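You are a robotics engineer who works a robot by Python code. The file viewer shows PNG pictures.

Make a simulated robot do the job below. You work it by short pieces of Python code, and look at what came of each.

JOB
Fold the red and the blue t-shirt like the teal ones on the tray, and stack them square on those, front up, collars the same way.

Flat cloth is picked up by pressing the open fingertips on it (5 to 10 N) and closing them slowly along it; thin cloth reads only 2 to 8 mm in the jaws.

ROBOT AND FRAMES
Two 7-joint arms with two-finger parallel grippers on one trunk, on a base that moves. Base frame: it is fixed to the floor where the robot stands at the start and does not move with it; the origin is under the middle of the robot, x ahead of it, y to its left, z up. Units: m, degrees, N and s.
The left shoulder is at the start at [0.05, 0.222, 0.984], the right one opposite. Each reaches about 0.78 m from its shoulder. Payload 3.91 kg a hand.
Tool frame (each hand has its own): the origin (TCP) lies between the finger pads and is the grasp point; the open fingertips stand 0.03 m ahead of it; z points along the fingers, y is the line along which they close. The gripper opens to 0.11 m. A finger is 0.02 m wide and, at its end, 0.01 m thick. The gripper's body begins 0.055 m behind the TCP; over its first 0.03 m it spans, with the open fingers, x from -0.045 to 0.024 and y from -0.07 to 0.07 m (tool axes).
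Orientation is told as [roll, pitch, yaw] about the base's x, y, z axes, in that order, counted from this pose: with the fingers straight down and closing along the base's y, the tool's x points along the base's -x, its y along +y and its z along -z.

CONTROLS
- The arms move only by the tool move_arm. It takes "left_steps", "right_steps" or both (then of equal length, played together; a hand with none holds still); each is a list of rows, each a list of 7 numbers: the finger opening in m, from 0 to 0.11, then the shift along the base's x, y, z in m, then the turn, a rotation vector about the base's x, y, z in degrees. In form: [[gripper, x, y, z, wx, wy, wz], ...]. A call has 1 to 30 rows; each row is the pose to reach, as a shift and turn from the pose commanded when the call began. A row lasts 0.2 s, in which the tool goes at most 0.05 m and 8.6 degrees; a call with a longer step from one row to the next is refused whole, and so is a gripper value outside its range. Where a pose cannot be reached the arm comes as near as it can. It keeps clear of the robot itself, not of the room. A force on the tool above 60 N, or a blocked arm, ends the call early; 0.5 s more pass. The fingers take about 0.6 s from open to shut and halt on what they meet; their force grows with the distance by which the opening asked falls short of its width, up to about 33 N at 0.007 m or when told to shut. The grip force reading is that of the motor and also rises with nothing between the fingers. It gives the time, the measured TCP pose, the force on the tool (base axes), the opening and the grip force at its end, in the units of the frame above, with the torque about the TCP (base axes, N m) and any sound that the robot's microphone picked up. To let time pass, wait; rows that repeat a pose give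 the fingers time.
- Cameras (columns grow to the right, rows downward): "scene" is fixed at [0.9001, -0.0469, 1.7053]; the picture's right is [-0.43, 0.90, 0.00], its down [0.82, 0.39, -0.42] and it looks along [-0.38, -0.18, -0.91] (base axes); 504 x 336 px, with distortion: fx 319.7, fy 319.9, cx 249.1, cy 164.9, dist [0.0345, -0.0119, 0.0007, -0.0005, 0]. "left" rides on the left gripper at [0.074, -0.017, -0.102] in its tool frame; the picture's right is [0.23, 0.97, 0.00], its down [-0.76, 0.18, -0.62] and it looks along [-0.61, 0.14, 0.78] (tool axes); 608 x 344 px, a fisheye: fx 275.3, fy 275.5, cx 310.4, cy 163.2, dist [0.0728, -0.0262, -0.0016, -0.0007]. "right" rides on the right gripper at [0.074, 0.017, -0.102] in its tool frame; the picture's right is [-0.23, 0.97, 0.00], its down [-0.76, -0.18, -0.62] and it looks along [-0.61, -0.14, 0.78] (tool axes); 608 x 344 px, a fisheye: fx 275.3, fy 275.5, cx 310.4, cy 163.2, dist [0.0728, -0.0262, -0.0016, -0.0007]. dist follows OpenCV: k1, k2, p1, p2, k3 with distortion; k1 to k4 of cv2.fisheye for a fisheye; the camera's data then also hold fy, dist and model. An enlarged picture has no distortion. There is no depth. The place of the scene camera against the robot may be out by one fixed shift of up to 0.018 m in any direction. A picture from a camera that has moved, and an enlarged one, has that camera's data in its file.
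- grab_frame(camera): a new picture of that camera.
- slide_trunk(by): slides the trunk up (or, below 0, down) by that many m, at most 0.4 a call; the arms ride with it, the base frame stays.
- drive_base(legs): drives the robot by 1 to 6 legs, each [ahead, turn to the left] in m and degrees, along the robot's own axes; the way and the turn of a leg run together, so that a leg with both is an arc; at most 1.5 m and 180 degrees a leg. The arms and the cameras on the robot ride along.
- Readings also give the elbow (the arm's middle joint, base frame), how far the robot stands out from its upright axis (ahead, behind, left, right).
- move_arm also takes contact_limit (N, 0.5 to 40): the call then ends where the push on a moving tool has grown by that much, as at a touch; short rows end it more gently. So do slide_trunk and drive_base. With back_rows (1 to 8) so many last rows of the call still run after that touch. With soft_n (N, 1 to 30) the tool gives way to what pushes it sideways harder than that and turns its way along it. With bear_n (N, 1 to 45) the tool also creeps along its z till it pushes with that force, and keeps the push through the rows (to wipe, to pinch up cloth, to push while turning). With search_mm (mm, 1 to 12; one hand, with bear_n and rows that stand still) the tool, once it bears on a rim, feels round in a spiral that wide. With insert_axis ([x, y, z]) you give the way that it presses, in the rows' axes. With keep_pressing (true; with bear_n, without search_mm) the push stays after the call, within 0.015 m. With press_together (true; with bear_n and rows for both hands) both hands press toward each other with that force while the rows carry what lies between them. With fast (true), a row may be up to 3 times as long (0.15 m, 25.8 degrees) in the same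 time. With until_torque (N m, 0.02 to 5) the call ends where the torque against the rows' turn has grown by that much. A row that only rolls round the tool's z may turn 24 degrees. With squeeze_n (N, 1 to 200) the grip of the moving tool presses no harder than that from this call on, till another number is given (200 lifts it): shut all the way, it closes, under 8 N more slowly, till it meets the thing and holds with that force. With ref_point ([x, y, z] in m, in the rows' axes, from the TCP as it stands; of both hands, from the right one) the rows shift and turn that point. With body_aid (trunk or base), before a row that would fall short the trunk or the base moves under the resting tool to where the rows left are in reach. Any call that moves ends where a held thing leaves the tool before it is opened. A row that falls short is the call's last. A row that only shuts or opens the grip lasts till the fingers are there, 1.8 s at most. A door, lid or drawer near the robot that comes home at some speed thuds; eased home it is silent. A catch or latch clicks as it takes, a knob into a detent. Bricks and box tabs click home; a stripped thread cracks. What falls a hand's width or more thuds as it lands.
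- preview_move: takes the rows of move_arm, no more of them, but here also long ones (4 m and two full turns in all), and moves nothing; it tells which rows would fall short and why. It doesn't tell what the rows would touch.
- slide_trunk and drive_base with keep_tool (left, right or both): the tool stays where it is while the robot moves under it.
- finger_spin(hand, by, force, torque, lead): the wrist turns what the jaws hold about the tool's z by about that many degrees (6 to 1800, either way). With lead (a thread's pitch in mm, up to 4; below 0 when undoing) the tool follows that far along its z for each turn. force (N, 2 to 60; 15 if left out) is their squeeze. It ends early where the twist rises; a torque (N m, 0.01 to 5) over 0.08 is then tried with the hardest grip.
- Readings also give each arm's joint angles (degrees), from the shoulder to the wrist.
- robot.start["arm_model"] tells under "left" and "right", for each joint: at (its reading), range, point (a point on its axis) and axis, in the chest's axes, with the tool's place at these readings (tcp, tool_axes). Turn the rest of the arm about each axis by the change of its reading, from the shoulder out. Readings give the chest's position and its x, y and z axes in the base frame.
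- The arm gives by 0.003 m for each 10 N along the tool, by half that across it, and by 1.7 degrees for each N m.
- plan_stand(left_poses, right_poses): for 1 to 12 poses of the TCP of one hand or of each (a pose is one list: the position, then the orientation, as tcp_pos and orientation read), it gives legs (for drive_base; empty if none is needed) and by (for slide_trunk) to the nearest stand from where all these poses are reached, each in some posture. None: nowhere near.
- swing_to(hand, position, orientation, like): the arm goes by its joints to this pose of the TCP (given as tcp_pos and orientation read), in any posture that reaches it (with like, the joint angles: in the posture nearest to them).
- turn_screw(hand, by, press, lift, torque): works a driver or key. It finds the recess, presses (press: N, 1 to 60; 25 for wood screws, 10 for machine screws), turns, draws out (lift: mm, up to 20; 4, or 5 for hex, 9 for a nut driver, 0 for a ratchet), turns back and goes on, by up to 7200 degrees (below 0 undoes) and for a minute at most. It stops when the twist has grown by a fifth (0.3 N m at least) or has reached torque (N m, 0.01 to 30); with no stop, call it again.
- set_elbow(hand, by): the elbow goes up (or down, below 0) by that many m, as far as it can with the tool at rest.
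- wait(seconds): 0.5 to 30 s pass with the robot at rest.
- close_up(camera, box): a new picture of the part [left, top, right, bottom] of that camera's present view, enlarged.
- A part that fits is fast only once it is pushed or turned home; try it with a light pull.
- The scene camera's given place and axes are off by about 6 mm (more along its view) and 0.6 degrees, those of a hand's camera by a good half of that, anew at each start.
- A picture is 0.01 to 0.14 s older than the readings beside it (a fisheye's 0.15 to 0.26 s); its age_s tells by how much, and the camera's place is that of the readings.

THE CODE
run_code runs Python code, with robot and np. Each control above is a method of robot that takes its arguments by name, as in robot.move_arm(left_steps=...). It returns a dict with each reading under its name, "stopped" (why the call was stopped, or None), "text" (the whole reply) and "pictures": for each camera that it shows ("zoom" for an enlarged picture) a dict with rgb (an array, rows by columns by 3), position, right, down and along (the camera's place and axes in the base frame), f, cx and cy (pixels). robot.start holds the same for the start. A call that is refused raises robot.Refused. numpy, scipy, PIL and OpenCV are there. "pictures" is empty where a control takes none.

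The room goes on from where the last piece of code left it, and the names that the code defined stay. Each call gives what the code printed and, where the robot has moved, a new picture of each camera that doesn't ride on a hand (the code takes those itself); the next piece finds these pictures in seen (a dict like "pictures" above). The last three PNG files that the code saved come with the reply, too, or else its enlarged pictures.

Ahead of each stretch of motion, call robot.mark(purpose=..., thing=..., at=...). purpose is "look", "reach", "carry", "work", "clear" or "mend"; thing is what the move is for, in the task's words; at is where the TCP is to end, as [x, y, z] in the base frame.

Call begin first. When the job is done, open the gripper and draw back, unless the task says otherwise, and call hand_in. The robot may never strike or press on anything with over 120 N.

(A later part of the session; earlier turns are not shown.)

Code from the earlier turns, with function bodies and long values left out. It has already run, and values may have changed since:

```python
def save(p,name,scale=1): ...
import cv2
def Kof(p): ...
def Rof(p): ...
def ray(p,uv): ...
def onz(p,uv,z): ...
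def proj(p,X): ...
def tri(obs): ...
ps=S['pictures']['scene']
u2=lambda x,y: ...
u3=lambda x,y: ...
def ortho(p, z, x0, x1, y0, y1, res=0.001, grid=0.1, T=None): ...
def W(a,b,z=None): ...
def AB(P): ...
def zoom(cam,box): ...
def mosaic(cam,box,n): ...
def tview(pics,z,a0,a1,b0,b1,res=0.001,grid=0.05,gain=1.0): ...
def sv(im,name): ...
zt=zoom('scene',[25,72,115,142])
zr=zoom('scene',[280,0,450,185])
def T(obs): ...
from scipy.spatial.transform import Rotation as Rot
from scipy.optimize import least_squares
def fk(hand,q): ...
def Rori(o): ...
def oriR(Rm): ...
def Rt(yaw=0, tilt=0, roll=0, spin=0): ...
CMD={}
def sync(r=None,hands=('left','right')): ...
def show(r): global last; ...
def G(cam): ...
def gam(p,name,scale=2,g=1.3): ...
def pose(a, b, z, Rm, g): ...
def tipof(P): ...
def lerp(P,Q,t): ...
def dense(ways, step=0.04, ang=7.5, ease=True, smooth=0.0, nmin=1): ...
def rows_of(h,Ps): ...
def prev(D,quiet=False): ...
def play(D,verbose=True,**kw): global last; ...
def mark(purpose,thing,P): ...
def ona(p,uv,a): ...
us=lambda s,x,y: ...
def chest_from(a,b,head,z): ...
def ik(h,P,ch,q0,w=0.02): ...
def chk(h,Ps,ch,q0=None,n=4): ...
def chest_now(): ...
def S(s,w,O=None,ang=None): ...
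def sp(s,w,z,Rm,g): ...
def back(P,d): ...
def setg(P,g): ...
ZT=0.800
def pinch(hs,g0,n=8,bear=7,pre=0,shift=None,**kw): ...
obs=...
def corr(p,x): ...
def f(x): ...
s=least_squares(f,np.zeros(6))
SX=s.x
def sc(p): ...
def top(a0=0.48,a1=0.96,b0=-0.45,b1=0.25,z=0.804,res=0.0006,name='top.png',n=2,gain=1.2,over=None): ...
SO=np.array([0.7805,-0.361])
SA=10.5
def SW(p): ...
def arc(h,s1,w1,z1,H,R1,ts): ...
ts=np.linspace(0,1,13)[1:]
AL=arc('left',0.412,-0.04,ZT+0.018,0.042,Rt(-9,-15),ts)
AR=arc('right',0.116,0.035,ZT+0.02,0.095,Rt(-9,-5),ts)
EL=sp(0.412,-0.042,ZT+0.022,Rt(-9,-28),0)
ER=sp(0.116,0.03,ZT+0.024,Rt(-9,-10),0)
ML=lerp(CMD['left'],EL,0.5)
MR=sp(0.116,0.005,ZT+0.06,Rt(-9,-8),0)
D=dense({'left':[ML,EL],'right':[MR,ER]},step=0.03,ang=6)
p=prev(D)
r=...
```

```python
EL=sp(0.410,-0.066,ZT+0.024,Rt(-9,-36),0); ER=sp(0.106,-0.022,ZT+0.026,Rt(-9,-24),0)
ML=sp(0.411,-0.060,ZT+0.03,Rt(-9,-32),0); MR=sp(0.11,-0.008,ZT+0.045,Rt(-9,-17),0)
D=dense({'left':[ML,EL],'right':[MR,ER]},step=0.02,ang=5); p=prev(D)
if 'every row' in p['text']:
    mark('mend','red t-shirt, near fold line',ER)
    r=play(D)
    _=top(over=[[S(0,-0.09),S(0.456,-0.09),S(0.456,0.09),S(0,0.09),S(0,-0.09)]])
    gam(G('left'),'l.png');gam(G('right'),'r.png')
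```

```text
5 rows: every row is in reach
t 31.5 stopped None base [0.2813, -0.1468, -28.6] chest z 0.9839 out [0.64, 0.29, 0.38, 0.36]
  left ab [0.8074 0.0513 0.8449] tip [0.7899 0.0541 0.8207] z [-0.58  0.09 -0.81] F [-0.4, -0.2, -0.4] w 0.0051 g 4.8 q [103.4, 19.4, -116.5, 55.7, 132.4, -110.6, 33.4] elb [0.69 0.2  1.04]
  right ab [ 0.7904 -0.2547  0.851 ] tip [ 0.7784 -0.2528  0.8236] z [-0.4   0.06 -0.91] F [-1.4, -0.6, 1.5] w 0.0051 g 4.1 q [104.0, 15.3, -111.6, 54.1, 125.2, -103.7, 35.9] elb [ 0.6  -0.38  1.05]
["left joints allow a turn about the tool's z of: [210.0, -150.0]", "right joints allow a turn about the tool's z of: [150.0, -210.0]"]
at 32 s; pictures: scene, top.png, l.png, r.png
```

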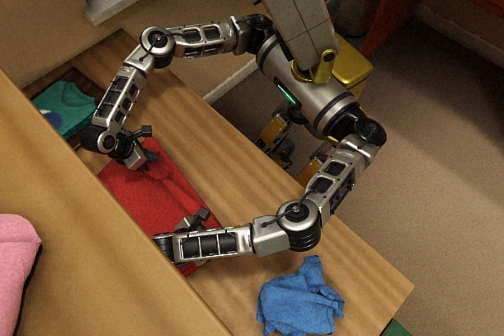

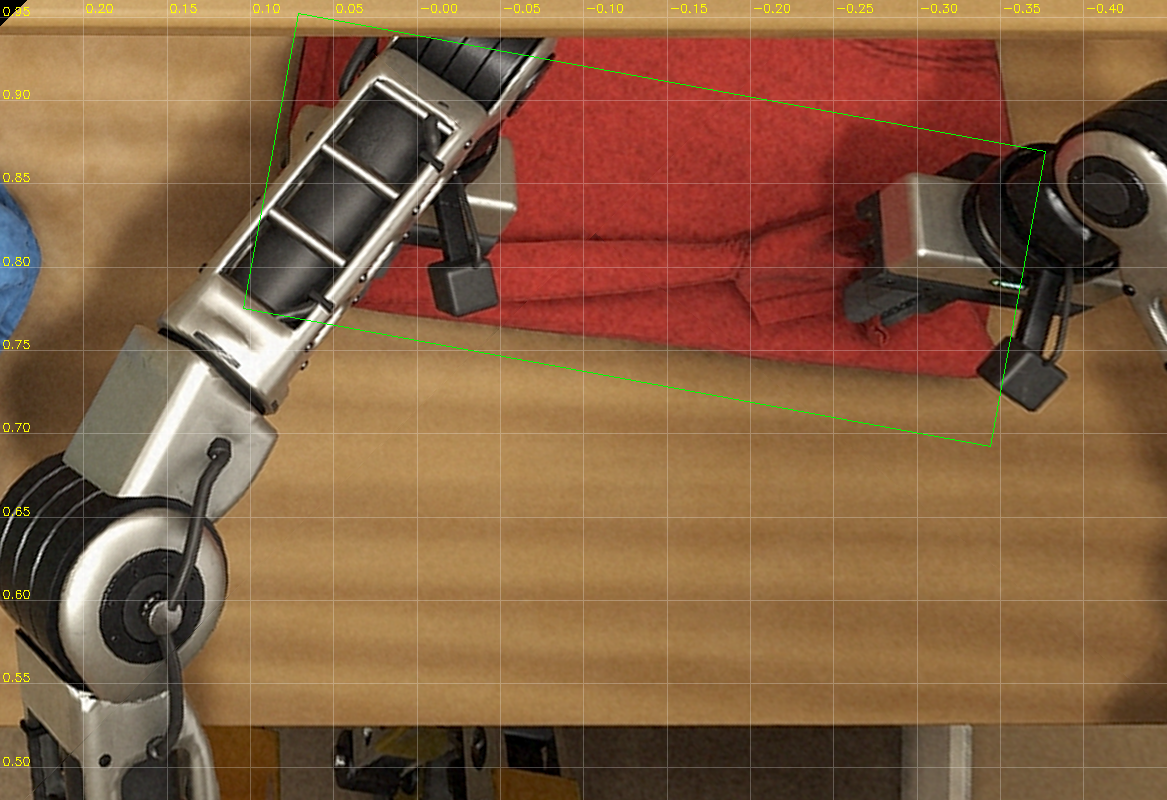

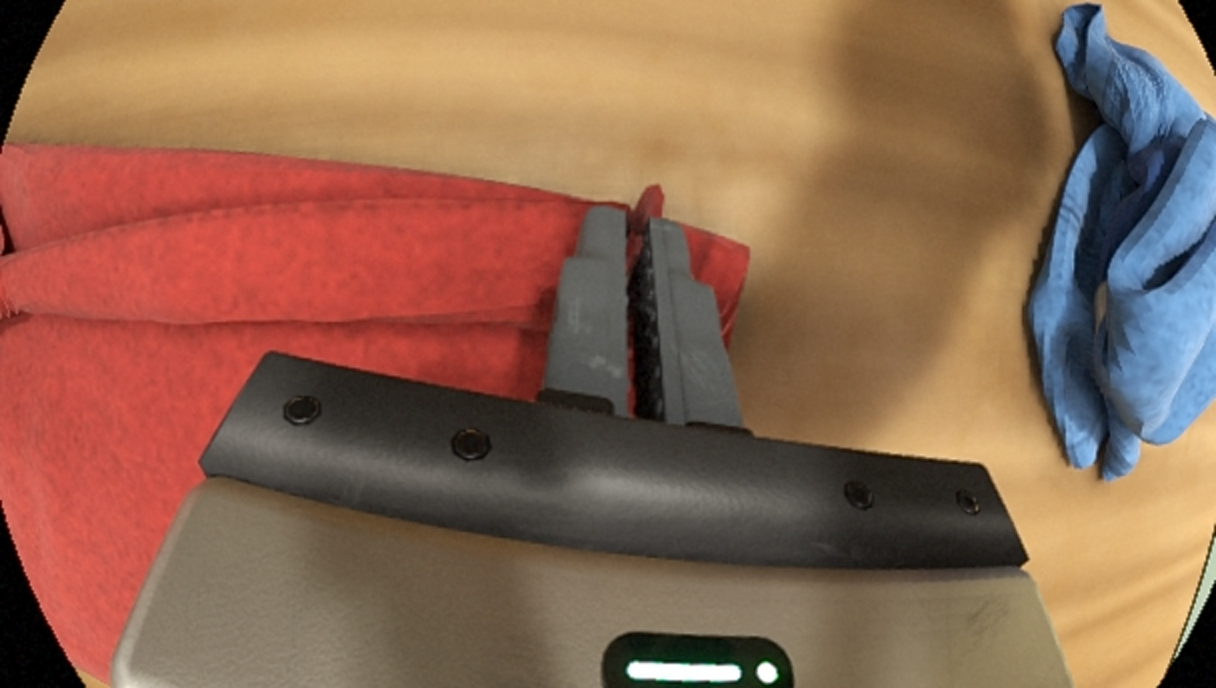

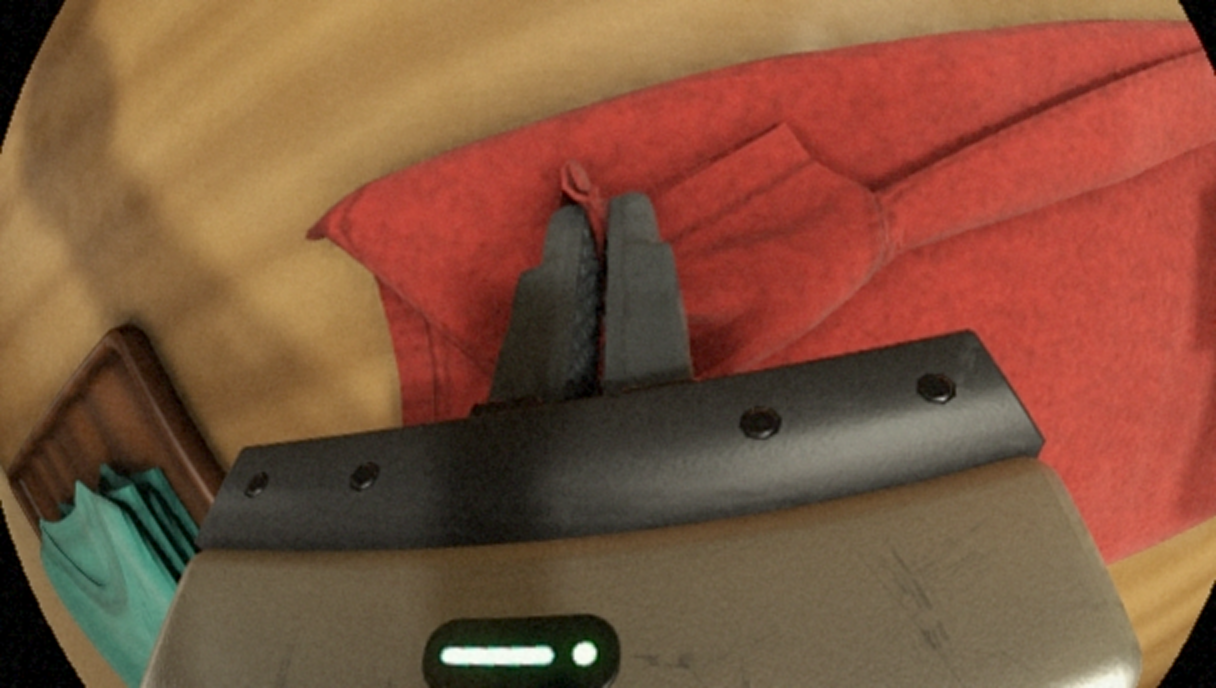

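```python
WL=[sp(0.410,-0.09,ZT+0.045,Rt(-9,-25),0),sp(0.410,-0.14,ZT+0.018,Rt(-9,-10),0),sp(0.410,-0.275,ZT+0.016,Rt(-9,-10),0)]
WR=[sp(0.112,-0.08,ZT+0.095,Rt(-9,-24),0),sp(0.114,-0.195,ZT+0.025,Rt(-9,-20),0),sp(0.114,-0.335,ZT+0.02,Rt(-9,-28),0)]
D=dense({'left':WL,'right':WR},step=0.03,ang=6,smooth=0.7); p=prev(D)
if 'every row' in p['text']:
    mark('mend','red t-shirt, open the near fold and draw the shirt nearer',WR[-1])
    r=play(D)
    _=top(a0=0.42)
    gam(G('left'),'l.png');gam(G('right'),'r.png')
```

```text
14 rows: every row is in reach
t 34.9 stopped None base [0.2813, -0.1468, -28.6] chest z 0.9836 out [0.34, 0.29, 0.52, 0.46]
  left ab [0.59   0.0919 0.8419] tip [0.5846 0.0926 0.8124] z [-0.18  0.02 -0.98] F [-0.3, -1.3, 0.9] w 0.0051 g 4.8 q [128.3, 52.8, -119.3, 139.0, 117.3, -77.3, 76.1] elb [0.59 0.37 1.1 ]
  right ab [ 0.4861 -0.191   0.8441] tip [ 0.4721 -0.1887  0.8177] z [-0.47  0.08 -0.88] F [-1.5, 0.2, 2.3] w 0.0035 g 33.0 q [117.1, 39.5, -110.3, 136.1, 132.3, -75.2, 82.9] elb [ 0.52 -0.48  1.09]
["left joints allow a turn about the tool's z of: [250.0, -110.0]", "right joints allow a turn about the tool's z of: [120.0, -280.0]"]
at 35 s; pictures: scene, top.png, l.png, r.png
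```

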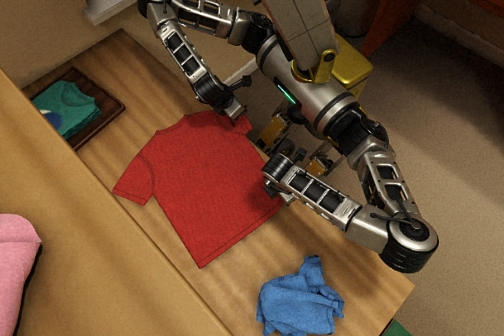

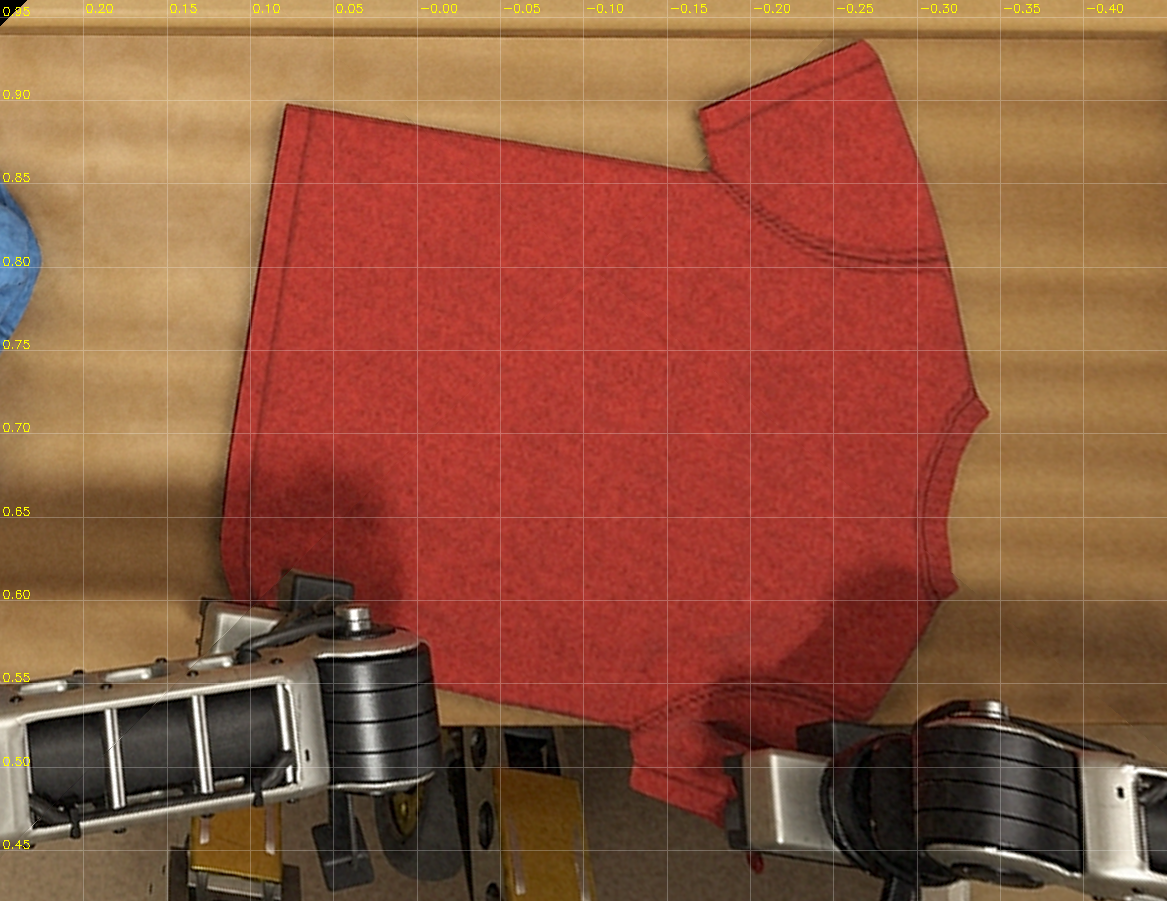

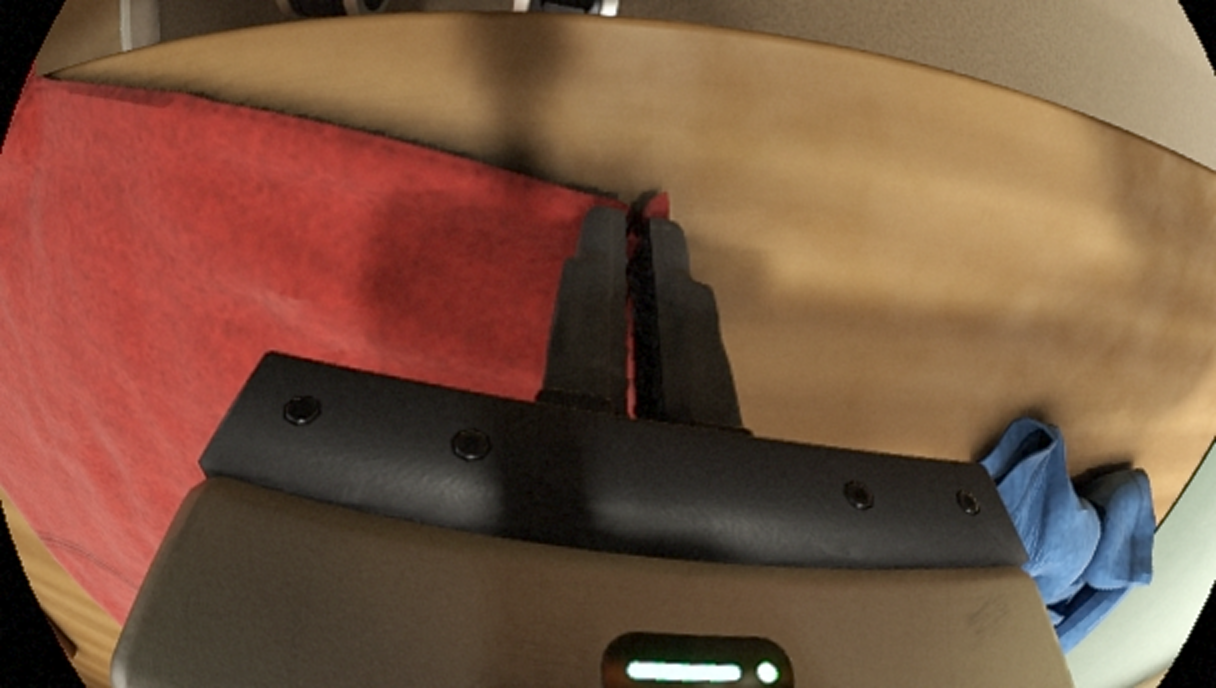

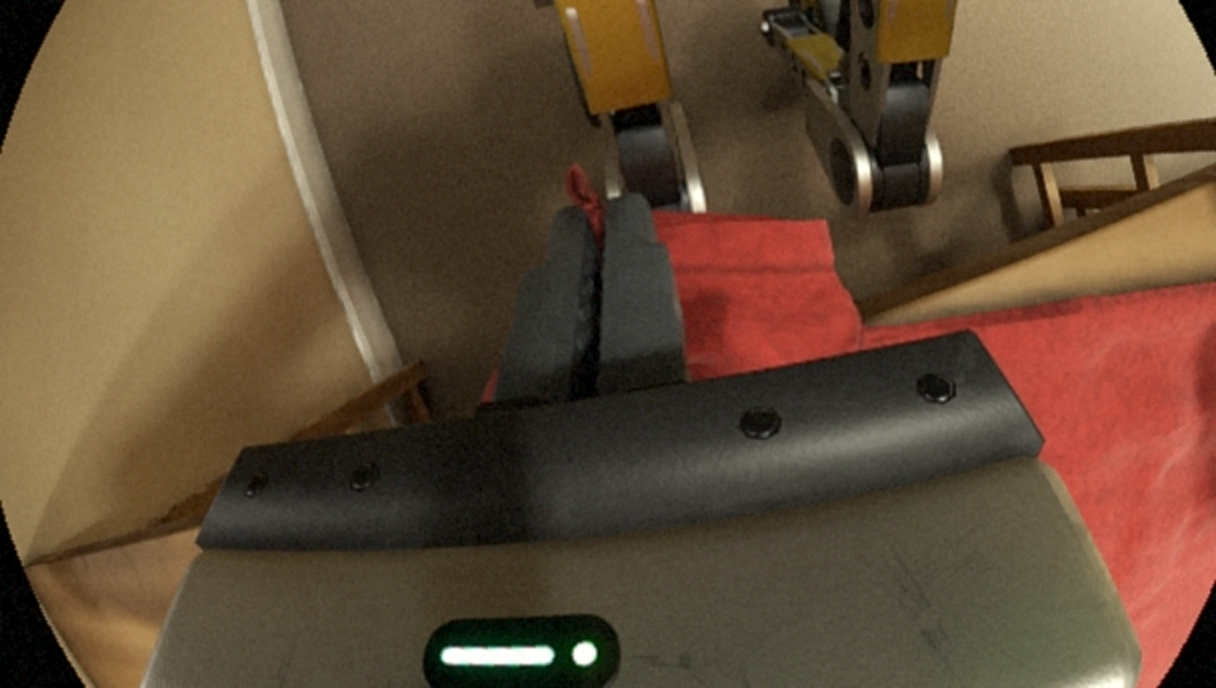

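```python
SO=np.array([0.6595,-0.3335]); SA=9.3
print(SW(tipof(CMD['left'])),SW(tipof(CMD['right'])))
ch=chest_now()
for tl in (-45,-55,-65):
    WL=[sp(0.408,-0.125,ZT+0.036,Rt(-9,-25),0),sp(0.408,-0.10,ZT+0.042,Rt(-9,-40),0),sp(0.408,-0.068,ZT+0.036,Rt(-9,tl),0)]
    WR=[sp(0.112,-0.165,ZT+0.07,Rt(-9,-33),0),sp(0.112,-0.10,ZT+0.088,Rt(-9,-40),0),sp(0.110,-0.04,ZT+0.06,Rt(-9,tl),0)]
    D=dense({'left':WL,'right':WR},step=0.03,ang=6,smooth=0.7); p=prev(D)
    chk('left',WL[-1:],ch);chk('right',WR[-1:],ch)
```

```text
[ 0.40808478 -0.14249965] [ 0.11340624 -0.20868545]
9 rows: every row is in reach
  left [0.658 0.08  0.836] err 0.0mm 0.0deg [ 110.   37. -116.   94.  140. -104.   52.] elb [0.66 0.29 1.06] wr [0.81 0.06 0.99]
  right [ 0.638 -0.218  0.86 ] err 0.0mm 0.0deg [ 106.   27. -108.   83.  142. -108.   56.] elb [ 0.57 -0.43  1.05] wr [ 0.79 -0.24  1.02]
9 rows: every row is in reach
  left [0.658 0.08  0.836] err 0.0mm 0.0deg [ 104.   33. -116.   87.  145. -111.   50.] elb [0.67 0.28 1.04] wr [0.84 0.05 0.96]
  right [ 0.638 -0.218  0.86 ] err 0.0mm 0.0deg [ 108.   21. -119.   76.  152. -112.   49.] elb [ 0.58 -0.4   1.06] wr [ 0.82 -0.25  0.99]
11 rows: right hand would fall short: row 11 (row 11: joint 5, 6 at its end (1 is at the shoulder); short by 0.004 m and 1.0 degrees; another posture of the arm reaches the last pose; with body_aid the robot looks for a place from which the rows are in reach)
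  left [0.658 0.08  0.836] err 0.0mm 0.0deg [ 111.   23. -136.   80.  159. -112.   37.] elb [0.68 0.23 1.07] wr [0.86 0.05 0.93]
  right [ 0.638 -0.218  0.86 ] err 4.0mm 5.0deg [ 110.   18. -129.   73.  161. -112.   43.] elb [ 0.59 -0.39  1.07] wr [ 0.82 -0.25  0.96]
at 35 s; pictures: scene
```

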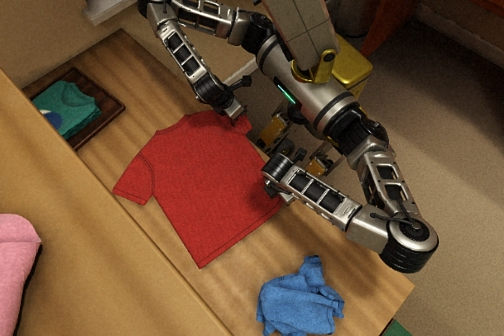

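```python
tl=-58
WL=[sp(0.408,-0.125,ZT+0.036,Rt(-9,-25),0),sp(0.408,-0.10,ZT+0.042,Rt(-9,-40),0),sp(0.408,-0.066,ZT+0.036,Rt(-9,tl),0)]
WR=[sp(0.112,-0.165,ZT+0.07,Rt(-9,-35),0),sp(0.112,-0.10,ZT+0.088,Rt(-9,-44),0),sp(0.108,-0.04,ZT+0.06,Rt(-9,tl),0)]
D=dense({'left':WL,'right':WR},step=0.03,ang=6,smooth=0.7); p=prev(D)
def box(): return [[S(0,-0.09),S(0.456,-0.09),S(0.456,0.09),S(0,0.09),S(0,-0.09)]]
def handtop(name='h.png',a0=0.48,a1=0.85,b0=-0.45,b1=0.25,z=0.806,over=None,res=0.0007,pics=None):
    ims=[]
    for p in pics or (G('left'),G('right')):
        im=tview(p,z,a0,a1,b0,b1,res)
        for line in (over or []):
            pts=np.array([[(b1-q[1])/res,(a1-q[0])/res] for q in line]).astype(np.int32); cv2.polylines(im,[pts],False,(0,255,0),1)
        ims.append(im)
    sv(np.vstack(ims),name)
def hands(name='hh.png'):
    a,b=G('left'),G('right'); im=np.vstack([a['rgb'],b['rgb']]); gam({'rgb':im},name,1.8,1.2); return a,b
if 'every row' in p['text']:
    mark('work','red t-shirt, fold near side in',WR[-1])
    r=play(D)
    _=top(a0=0.48,over=box()); hp=hands(); handtop(over=box(),pics=hp)
```

```text
10 rows: every row is in reach
t 37.3 stopped None base [0.2812, -0.1468, -28.6] chest z 0.9833 out [0.59, 0.29, 0.43, 0.39]
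  left ab [0.6846 0.0759 0.8483] tip [0.6594 0.0798 0.8325] z [-0.84  0.13 -0.53] F [-1.7, 0.1, -2.7] w 0.0051 g 4.5 q [106.1, 30.7, -121.9, 84.1, 148.6, -110.8, 46.4] elb [0.67 0.26 1.05]
  right ab [ 0.6624 -0.225   0.8733] tip [ 0.6373 -0.2209  0.8574] z [-0.84  0.14 -0.53] F [-5.0, 2.1, 2.9] w 0.0035 g 33.5 q [104.1, 21.4, -115.9, 73.4, 151.9, -114.9, 50.5] elb [ 0.59 -0.41  1.04]
["left joints allow a turn about the tool's z of: [220.0, -140.0]", "right joints allow a turn about the tool's z of: [130.0, -220.0]"]
at 37 s; pictures: scene, top.png, hh.png, h.png
```

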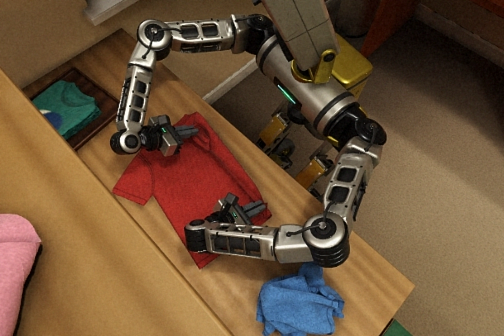

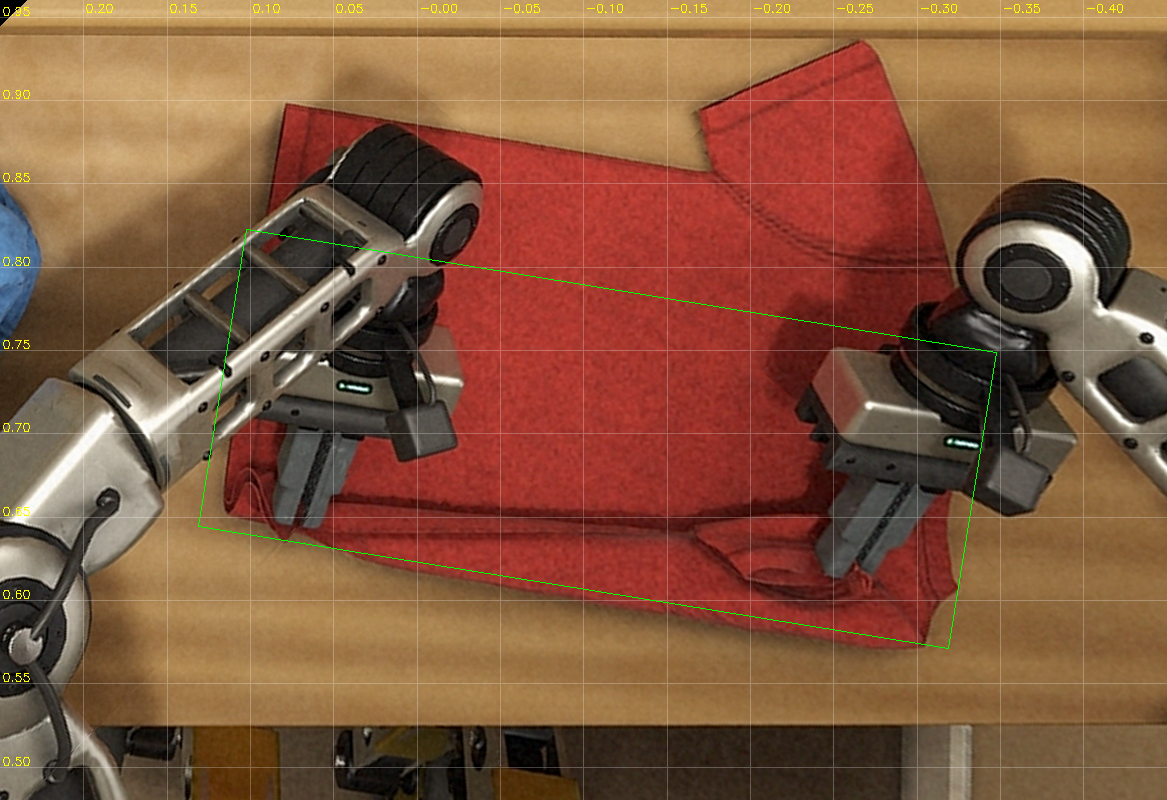

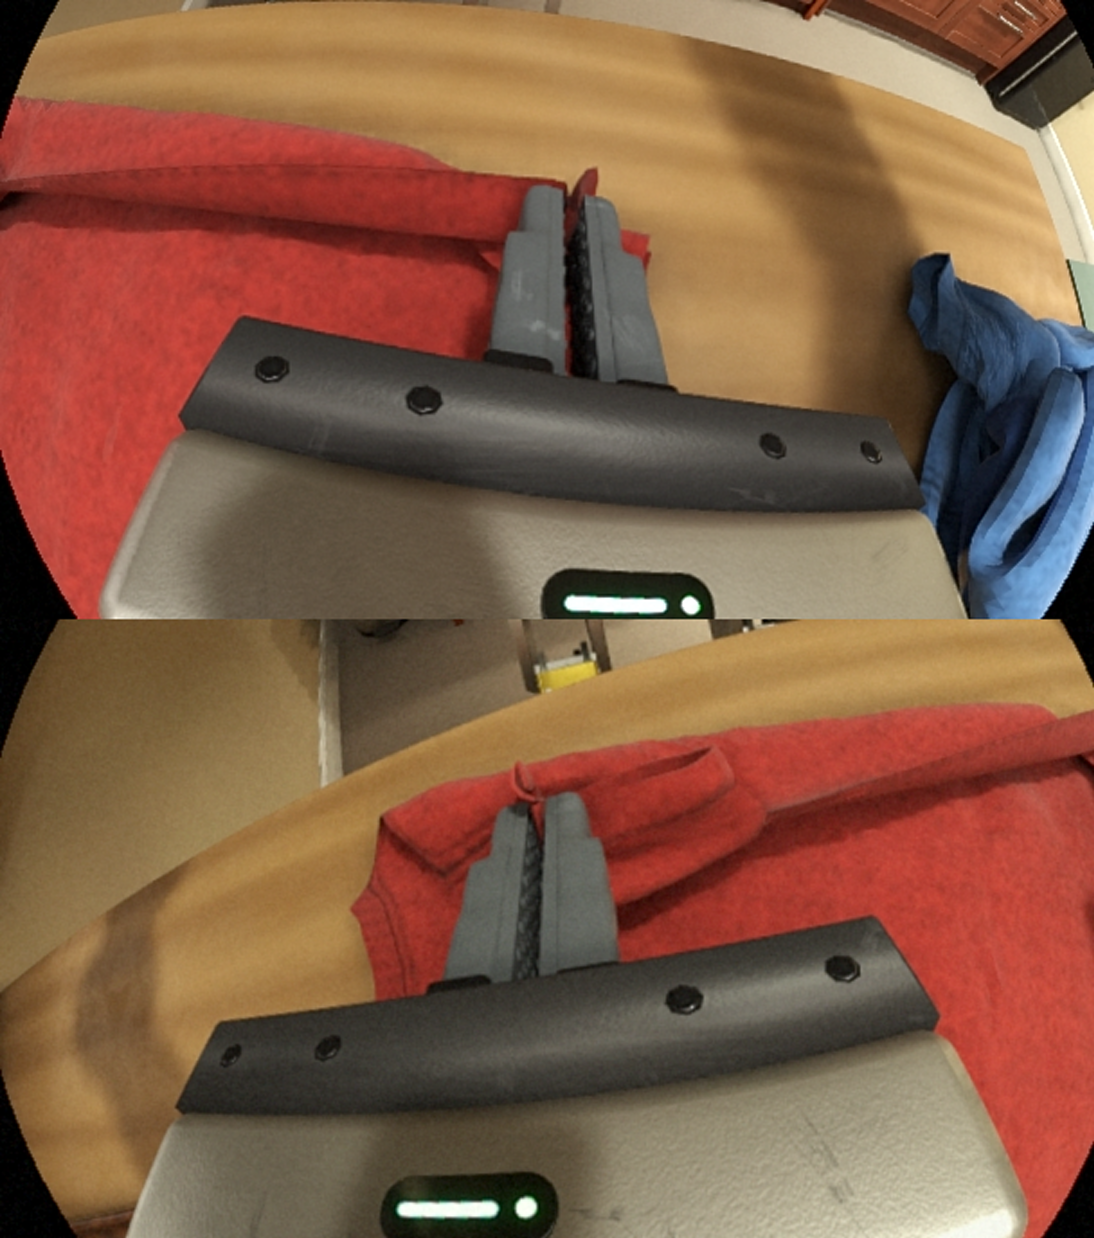

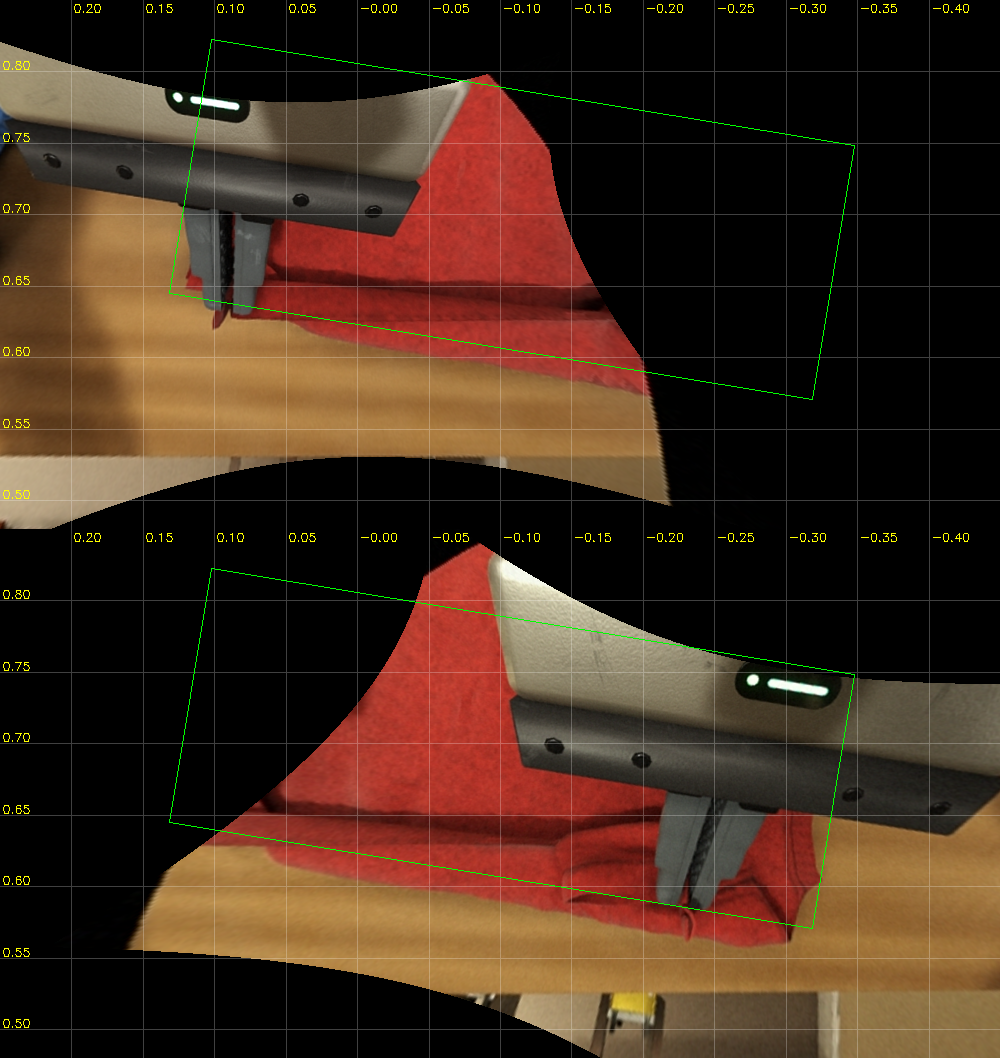

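```python
E={'left':sp(0.408,-0.058,ZT+0.034,Rt(-9,-58),0),'right':sp(0.108,-0.026,ZT+0.058,Rt(-9,-56),0)}
D={h:[E[h],setg(E[h],0.04)] for h in E}
F={'left':[sp(0.408,-0.02,ZT+0.04,Rt(-9,-45),0.04),sp(0.408,0.08,ZT+0.10,Rt(-9,-5),0.04)],'right':[sp(0.108,0.02,ZT+0.062,Rt(-9,-40),0.04),sp(0.11,0.12,ZT+0.11,Rt(-9,-5),0.04)]}
mark('work','red t-shirt, fold near side in',E['right'])
r=play(D)
D=dense(F,smooth=0.7); p=prev(D)
mark('clear','red t-shirt, near side',F['right'][-1])
r=play(D)
_=top(a0=0.48,over=box()); hp=hands()
```

```text
t 38.1 stopped None base [0.2812, -0.1468, -28.6] chest z 0.9846 out [0.6, 0.29, 0.43, 0.38]
  left ab [0.6932 0.075  0.8462] tip [0.668  0.0789 0.8303] z [-0.84  0.13 -0.53] F [-0.7, -0.3, -1.5] w 0.0398 g 0.1 q [105.2, 29.7, -121.8, 81.4, 148.0, -111.7, 45.3] elb [0.68 0.26 1.04]
  right ab [ 0.6761 -0.2274  0.8727] tip [ 0.6515 -0.2235  0.856 ] z [-0.82  0.13 -0.56] F [-5.4, 1.0, 1.5] w 0.0398 g 0.1 q [105.1, 19.2, -118.3, 69.6, 151.4, -115.3, 47.3] elb [ 0.59 -0.39  1.05]
["left joints allow a turn about the tool's z of: [220.0, -140.0]", "right joints allow a turn about the tool's z of: [130.0, -220.0]"]
9 rows: every row is in reach
t 40.6 stopped None base [0.2813, -0.1468, -28.6] chest z 0.9844 out [0.58, 0.29, 0.44, 0.38]
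  left ab [0.807  0.0563 0.9267] tip [0.8043 0.0567 0.8968] z [-0.09  0.01 -1.  ] F [0.2, 0.1, -1.1] w 0.0398 g 0.0 q [123.8, 32.6, -116.2, 84.7, 122.3, -90.6, 45.0] elb [0.64 0.28 1.12]
  right ab [ 0.7988 -0.2456  0.9377] tip [ 0.7962 -0.2452  0.9078] z [-0.09  0.02 -1.  ] F [-3.0, -0.8, 1.6] w 0.0398 g 0.1 q [121.3, 18.9, -116.8, 67.9, 126.5, -91.9, 41.4] elb [ 0.56 -0.39  1.13]
["left joints allow a turn about the tool's z of: [220.0, -140.0]", "right joints allow a turn about the tool's z of: [140.0, -220.0]"]
at 41 s; pictures: scene, top.png, hh.png
```

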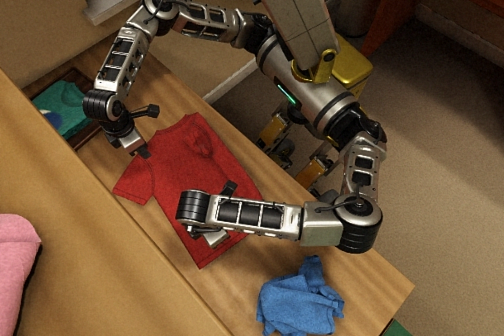

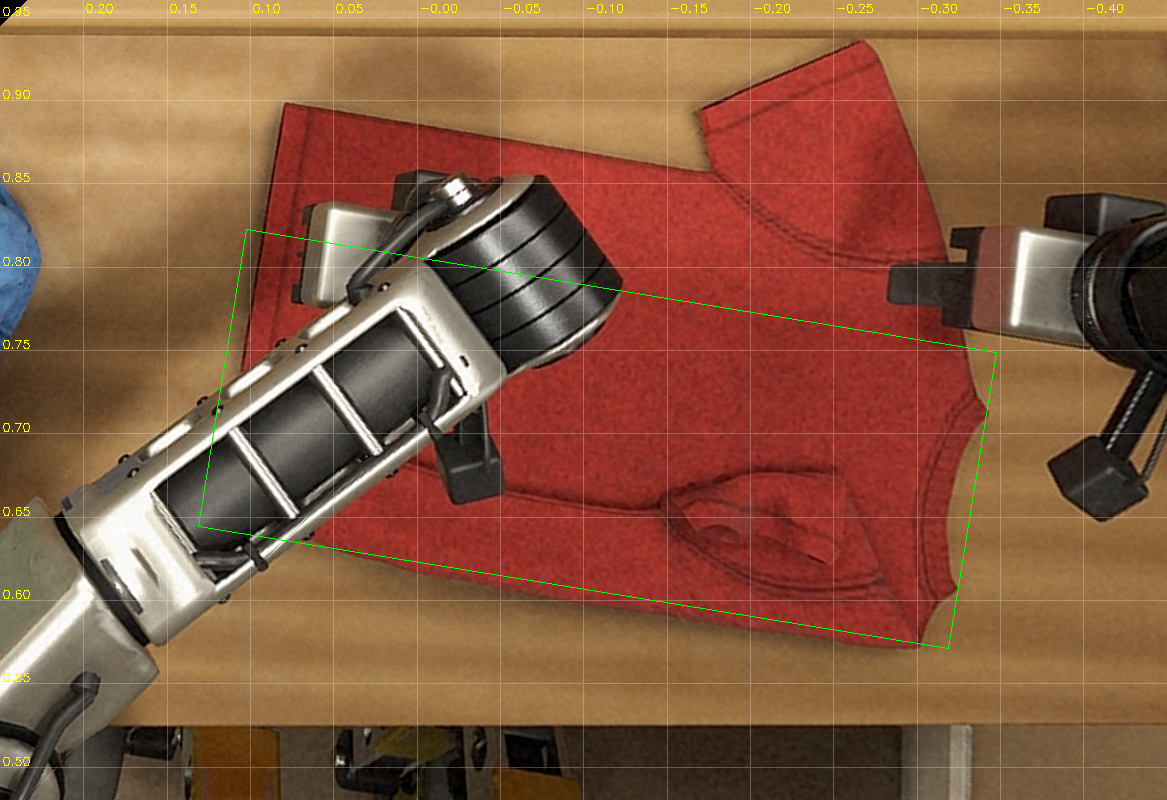

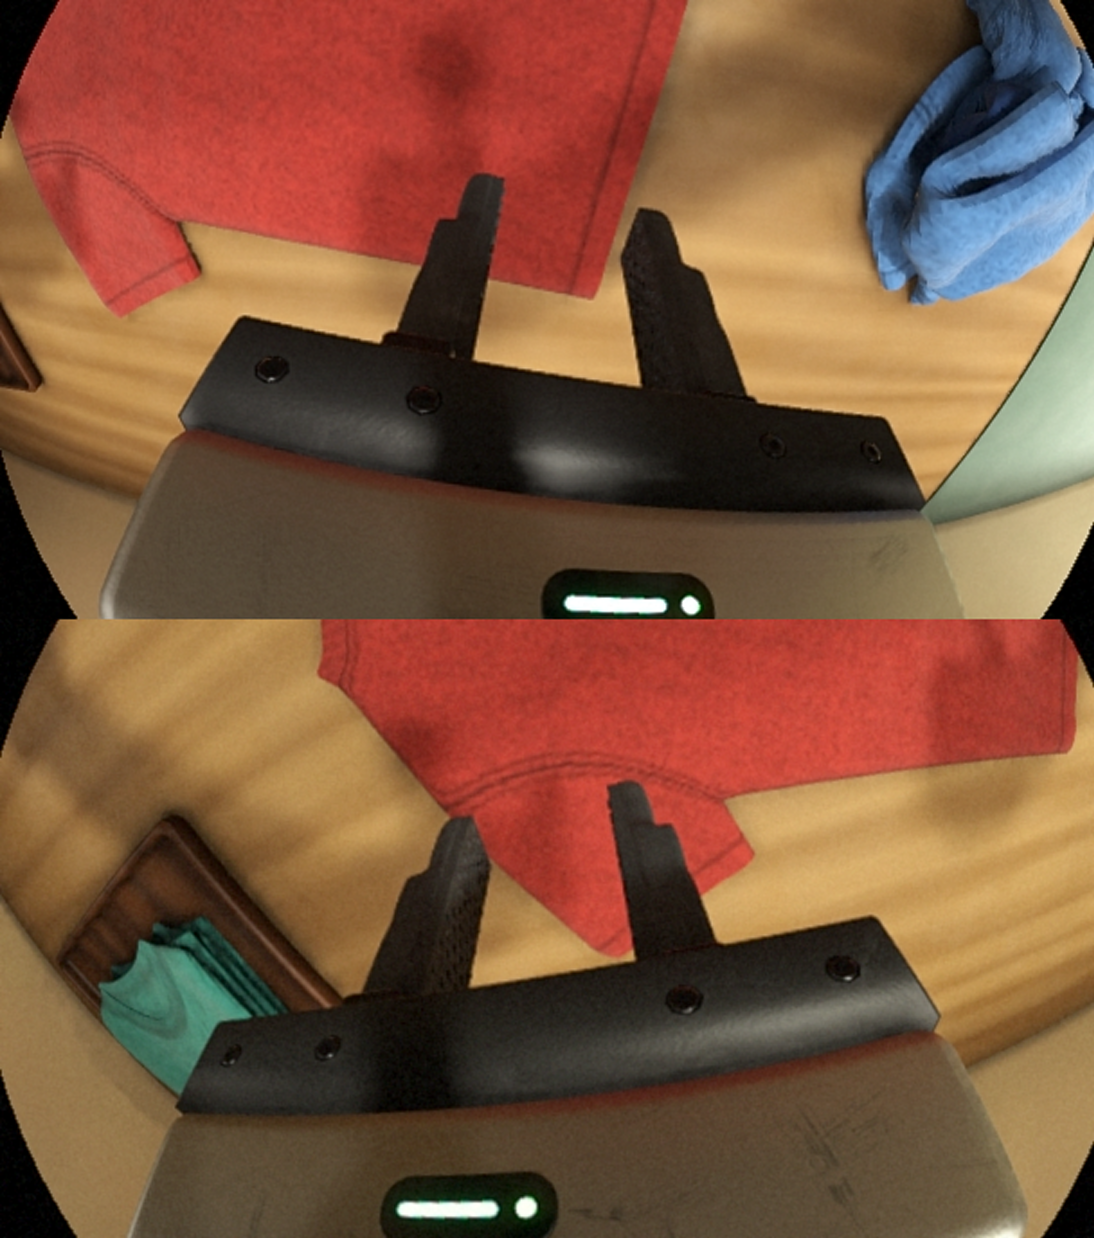

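```python
def zs(a0,a1,b0,b1,z=0.81):
    P=np.array([W(a,b,z) for a in (a0,a1) for b in (b0,b1)]); uv=proj(sc(ps),P)
    return sc(zoom('scene',[max(0,uv[:,0].min()),max(0,uv[:,1].min()),min(503,uv[:,0].max()),min(335,uv[:,1].max())]))
z1=zs(0.59,0.71,-0.30,-0.12); gam(z1,'z.png',2.2,1.3)
sv(tview(z1,0.812,0.56,0.74,-0.33,-0.10,0.00025,grid=0.02,gain=1.3),'z2.png')
```

```text
at 41 s; pictures: z.png, z2.png
```

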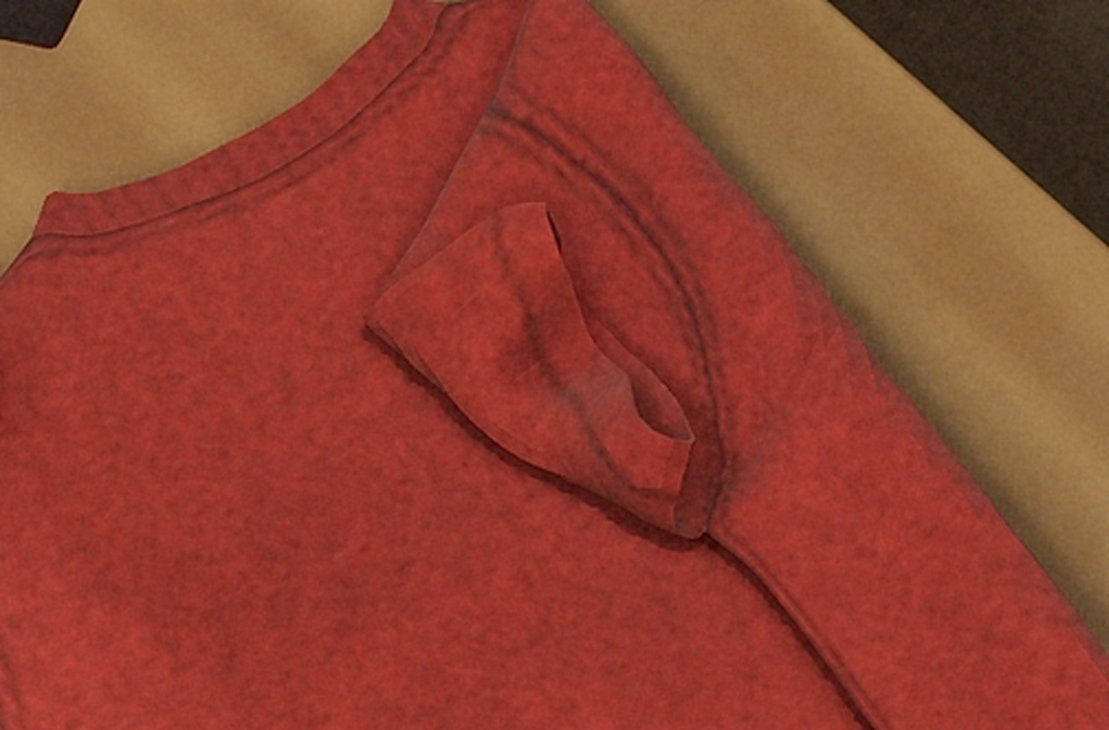

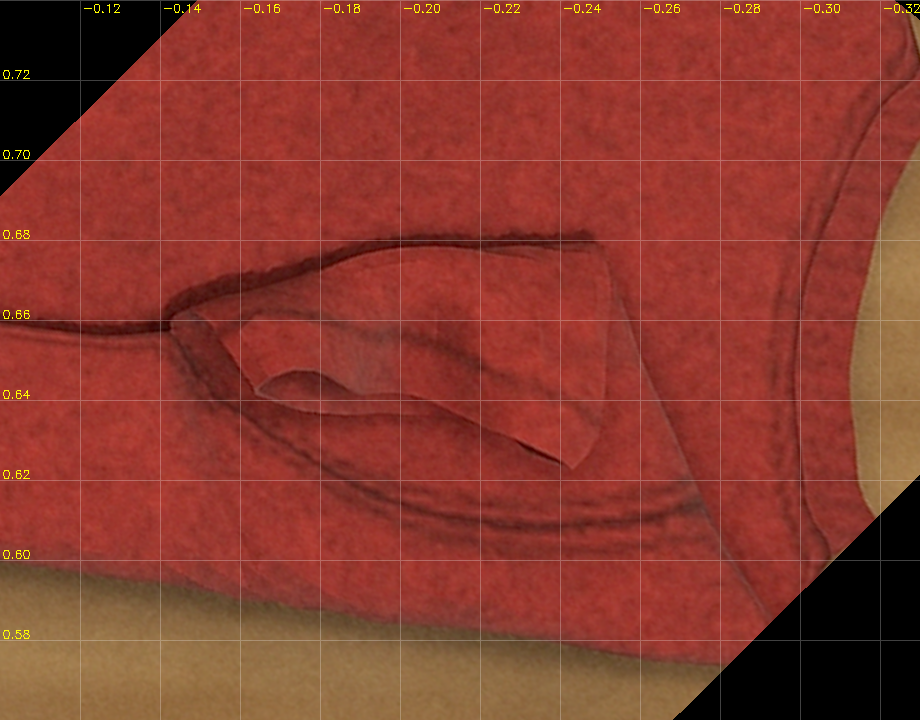

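```python
Rs=Rt(0,-3)
WR=[pose(0.66,-0.205,ZT+0.06,Rs,0.034),pose(0.615,-0.198,ZT+0.035,Rs,0.034),pose(0.615,-0.198,ZT+0.0115,Rs,0.034)]
D=dense({'right':WR},step=0.035,smooth=0.5)
CM=CMD['right']; CMD['right']=WR[-1]
D2=dense({'right':[pose(0.68,-0.205,ZT+0.012,Rs,0.034),pose(0.745,-0.215,ZT+0.012,Rs,0.034),pose(0.77,-0.225,ZT+0.05,Rs,0.034)]},step=0.018); CMD['right']=CM
D['right']+=[WR[-1]]+D2['right']; prev(D)
mark('mend','red t-shirt, brush the near sleeve flat',D['right'][-1])
r=play(D)
_=top(a0=0.48,over=box())
```

```text
20 rows: every row is in reach
t 45.0 stopped None base [0.2813, -0.1468, -28.6] chest z 0.9831 out [0.54, 0.29, 0.44, 0.39]
  left ab [0.8068 0.0564 0.9265] tip [0.804  0.0567 0.8966] z [-0.09  0.01 -1.  ] F [0.3, 0.4, -1.3] w 0.0398 g 0.0 q [123.9, 32.5, -116.2, 84.6, 122.4, -90.8, 45.0] elb [0.64 0.28 1.12]
  right ab [ 0.7719 -0.2256  0.8779] tip [ 0.7701 -0.2256  0.8479] z [-0.06 -0.   -1.  ] F [-2.1, 0.0, -1.2] w 0.0335 g 0.1 q [118.8, 22.3, -117.2, 83.3, 120.9, -81.9, 42.3] elb [ 0.56 -0.41  1.11]
["right joints allow a turn about the tool's z of: [140.0, -220.0]"]
at 45 s; pictures: scene, top.png
```

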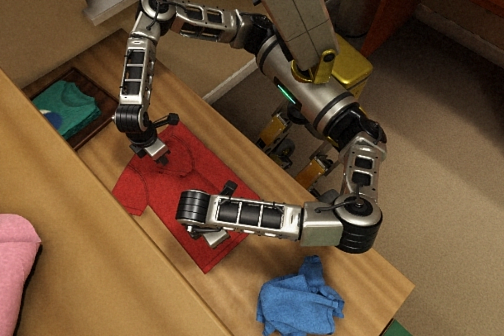

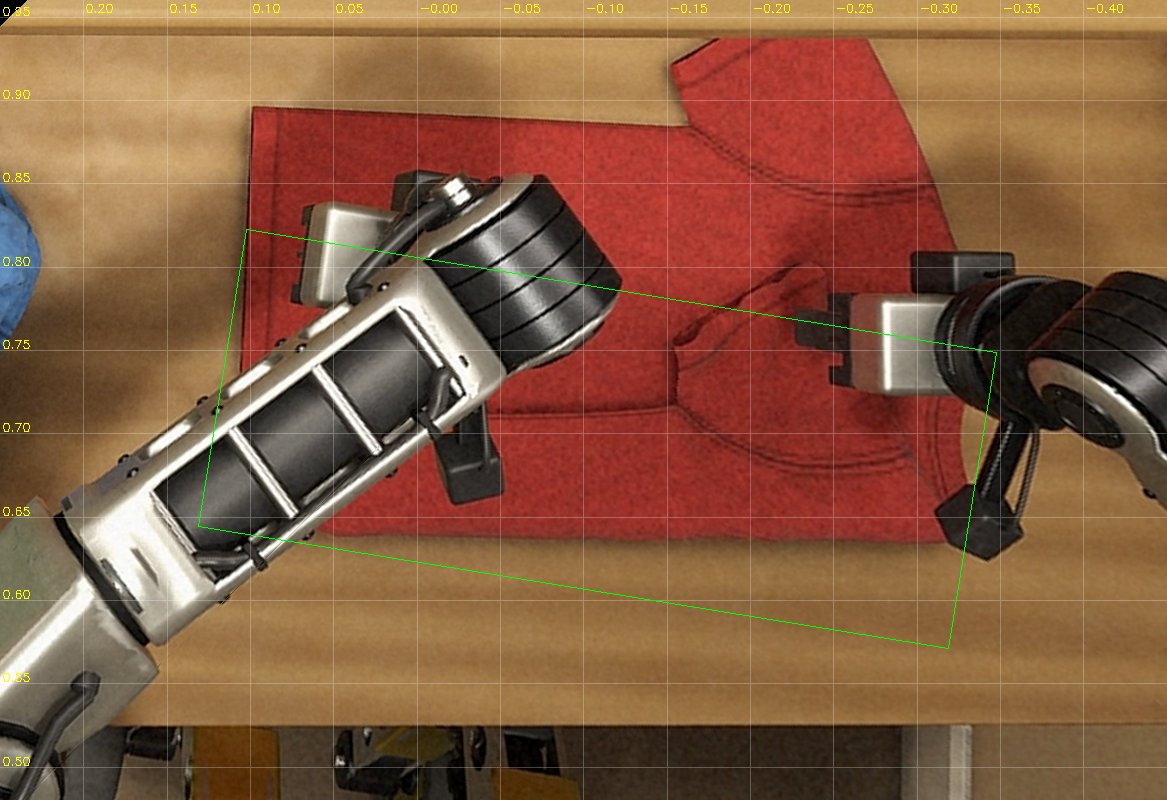

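```python
robot.mark(purpose='reach',thing='red t-shirt, far sleeve and hem corner',at=[float(v) for v in W(0.84,-0.16,0.878)])
r=robot.drive_base(legs=[[0.045,9.0]]); show(r); sync(r)
print(AB(np.r_[r['robot x, y, heading'][:2],0]))
_=top(a0=0.48); hp=hands(); handtop(a0=0.72,a1=1.05,pics=hp,z=0.804)
```

```text
t 46.4 stopped None base [0.3246, -0.1641, -19.6] chest z 0.9831 out [0.54, 0.29, 0.44, 0.39]
  left ab [0.8296 0.1277 0.9265] tip [0.8268 0.1277 0.8966] z [-0.09 -0.   -1.  ] F [0.6, -0.7, 1.5] w 0.0398 g 0.0 q [123.9, 32.5, -116.1, 84.6, 122.4, -90.8, 45.0] elb [0.63 0.32 1.12]
  right ab [ 0.8388 -0.1559  0.8777] tip [ 0.8371 -0.1562  0.8477] z [-0.06 -0.01 -1.  ] F [-1.9, 1.5, -0.6] w 0.0335 g 0.1 q [118.8, 22.3, -117.2, 83.4, 120.8, -81.8, 42.4] elb [ 0.66 -0.37  1.11]
[ 0.36080746 -0.04595595  0.        ]
at 46 s; pictures: scene, top.png, hh.png, h.png
```

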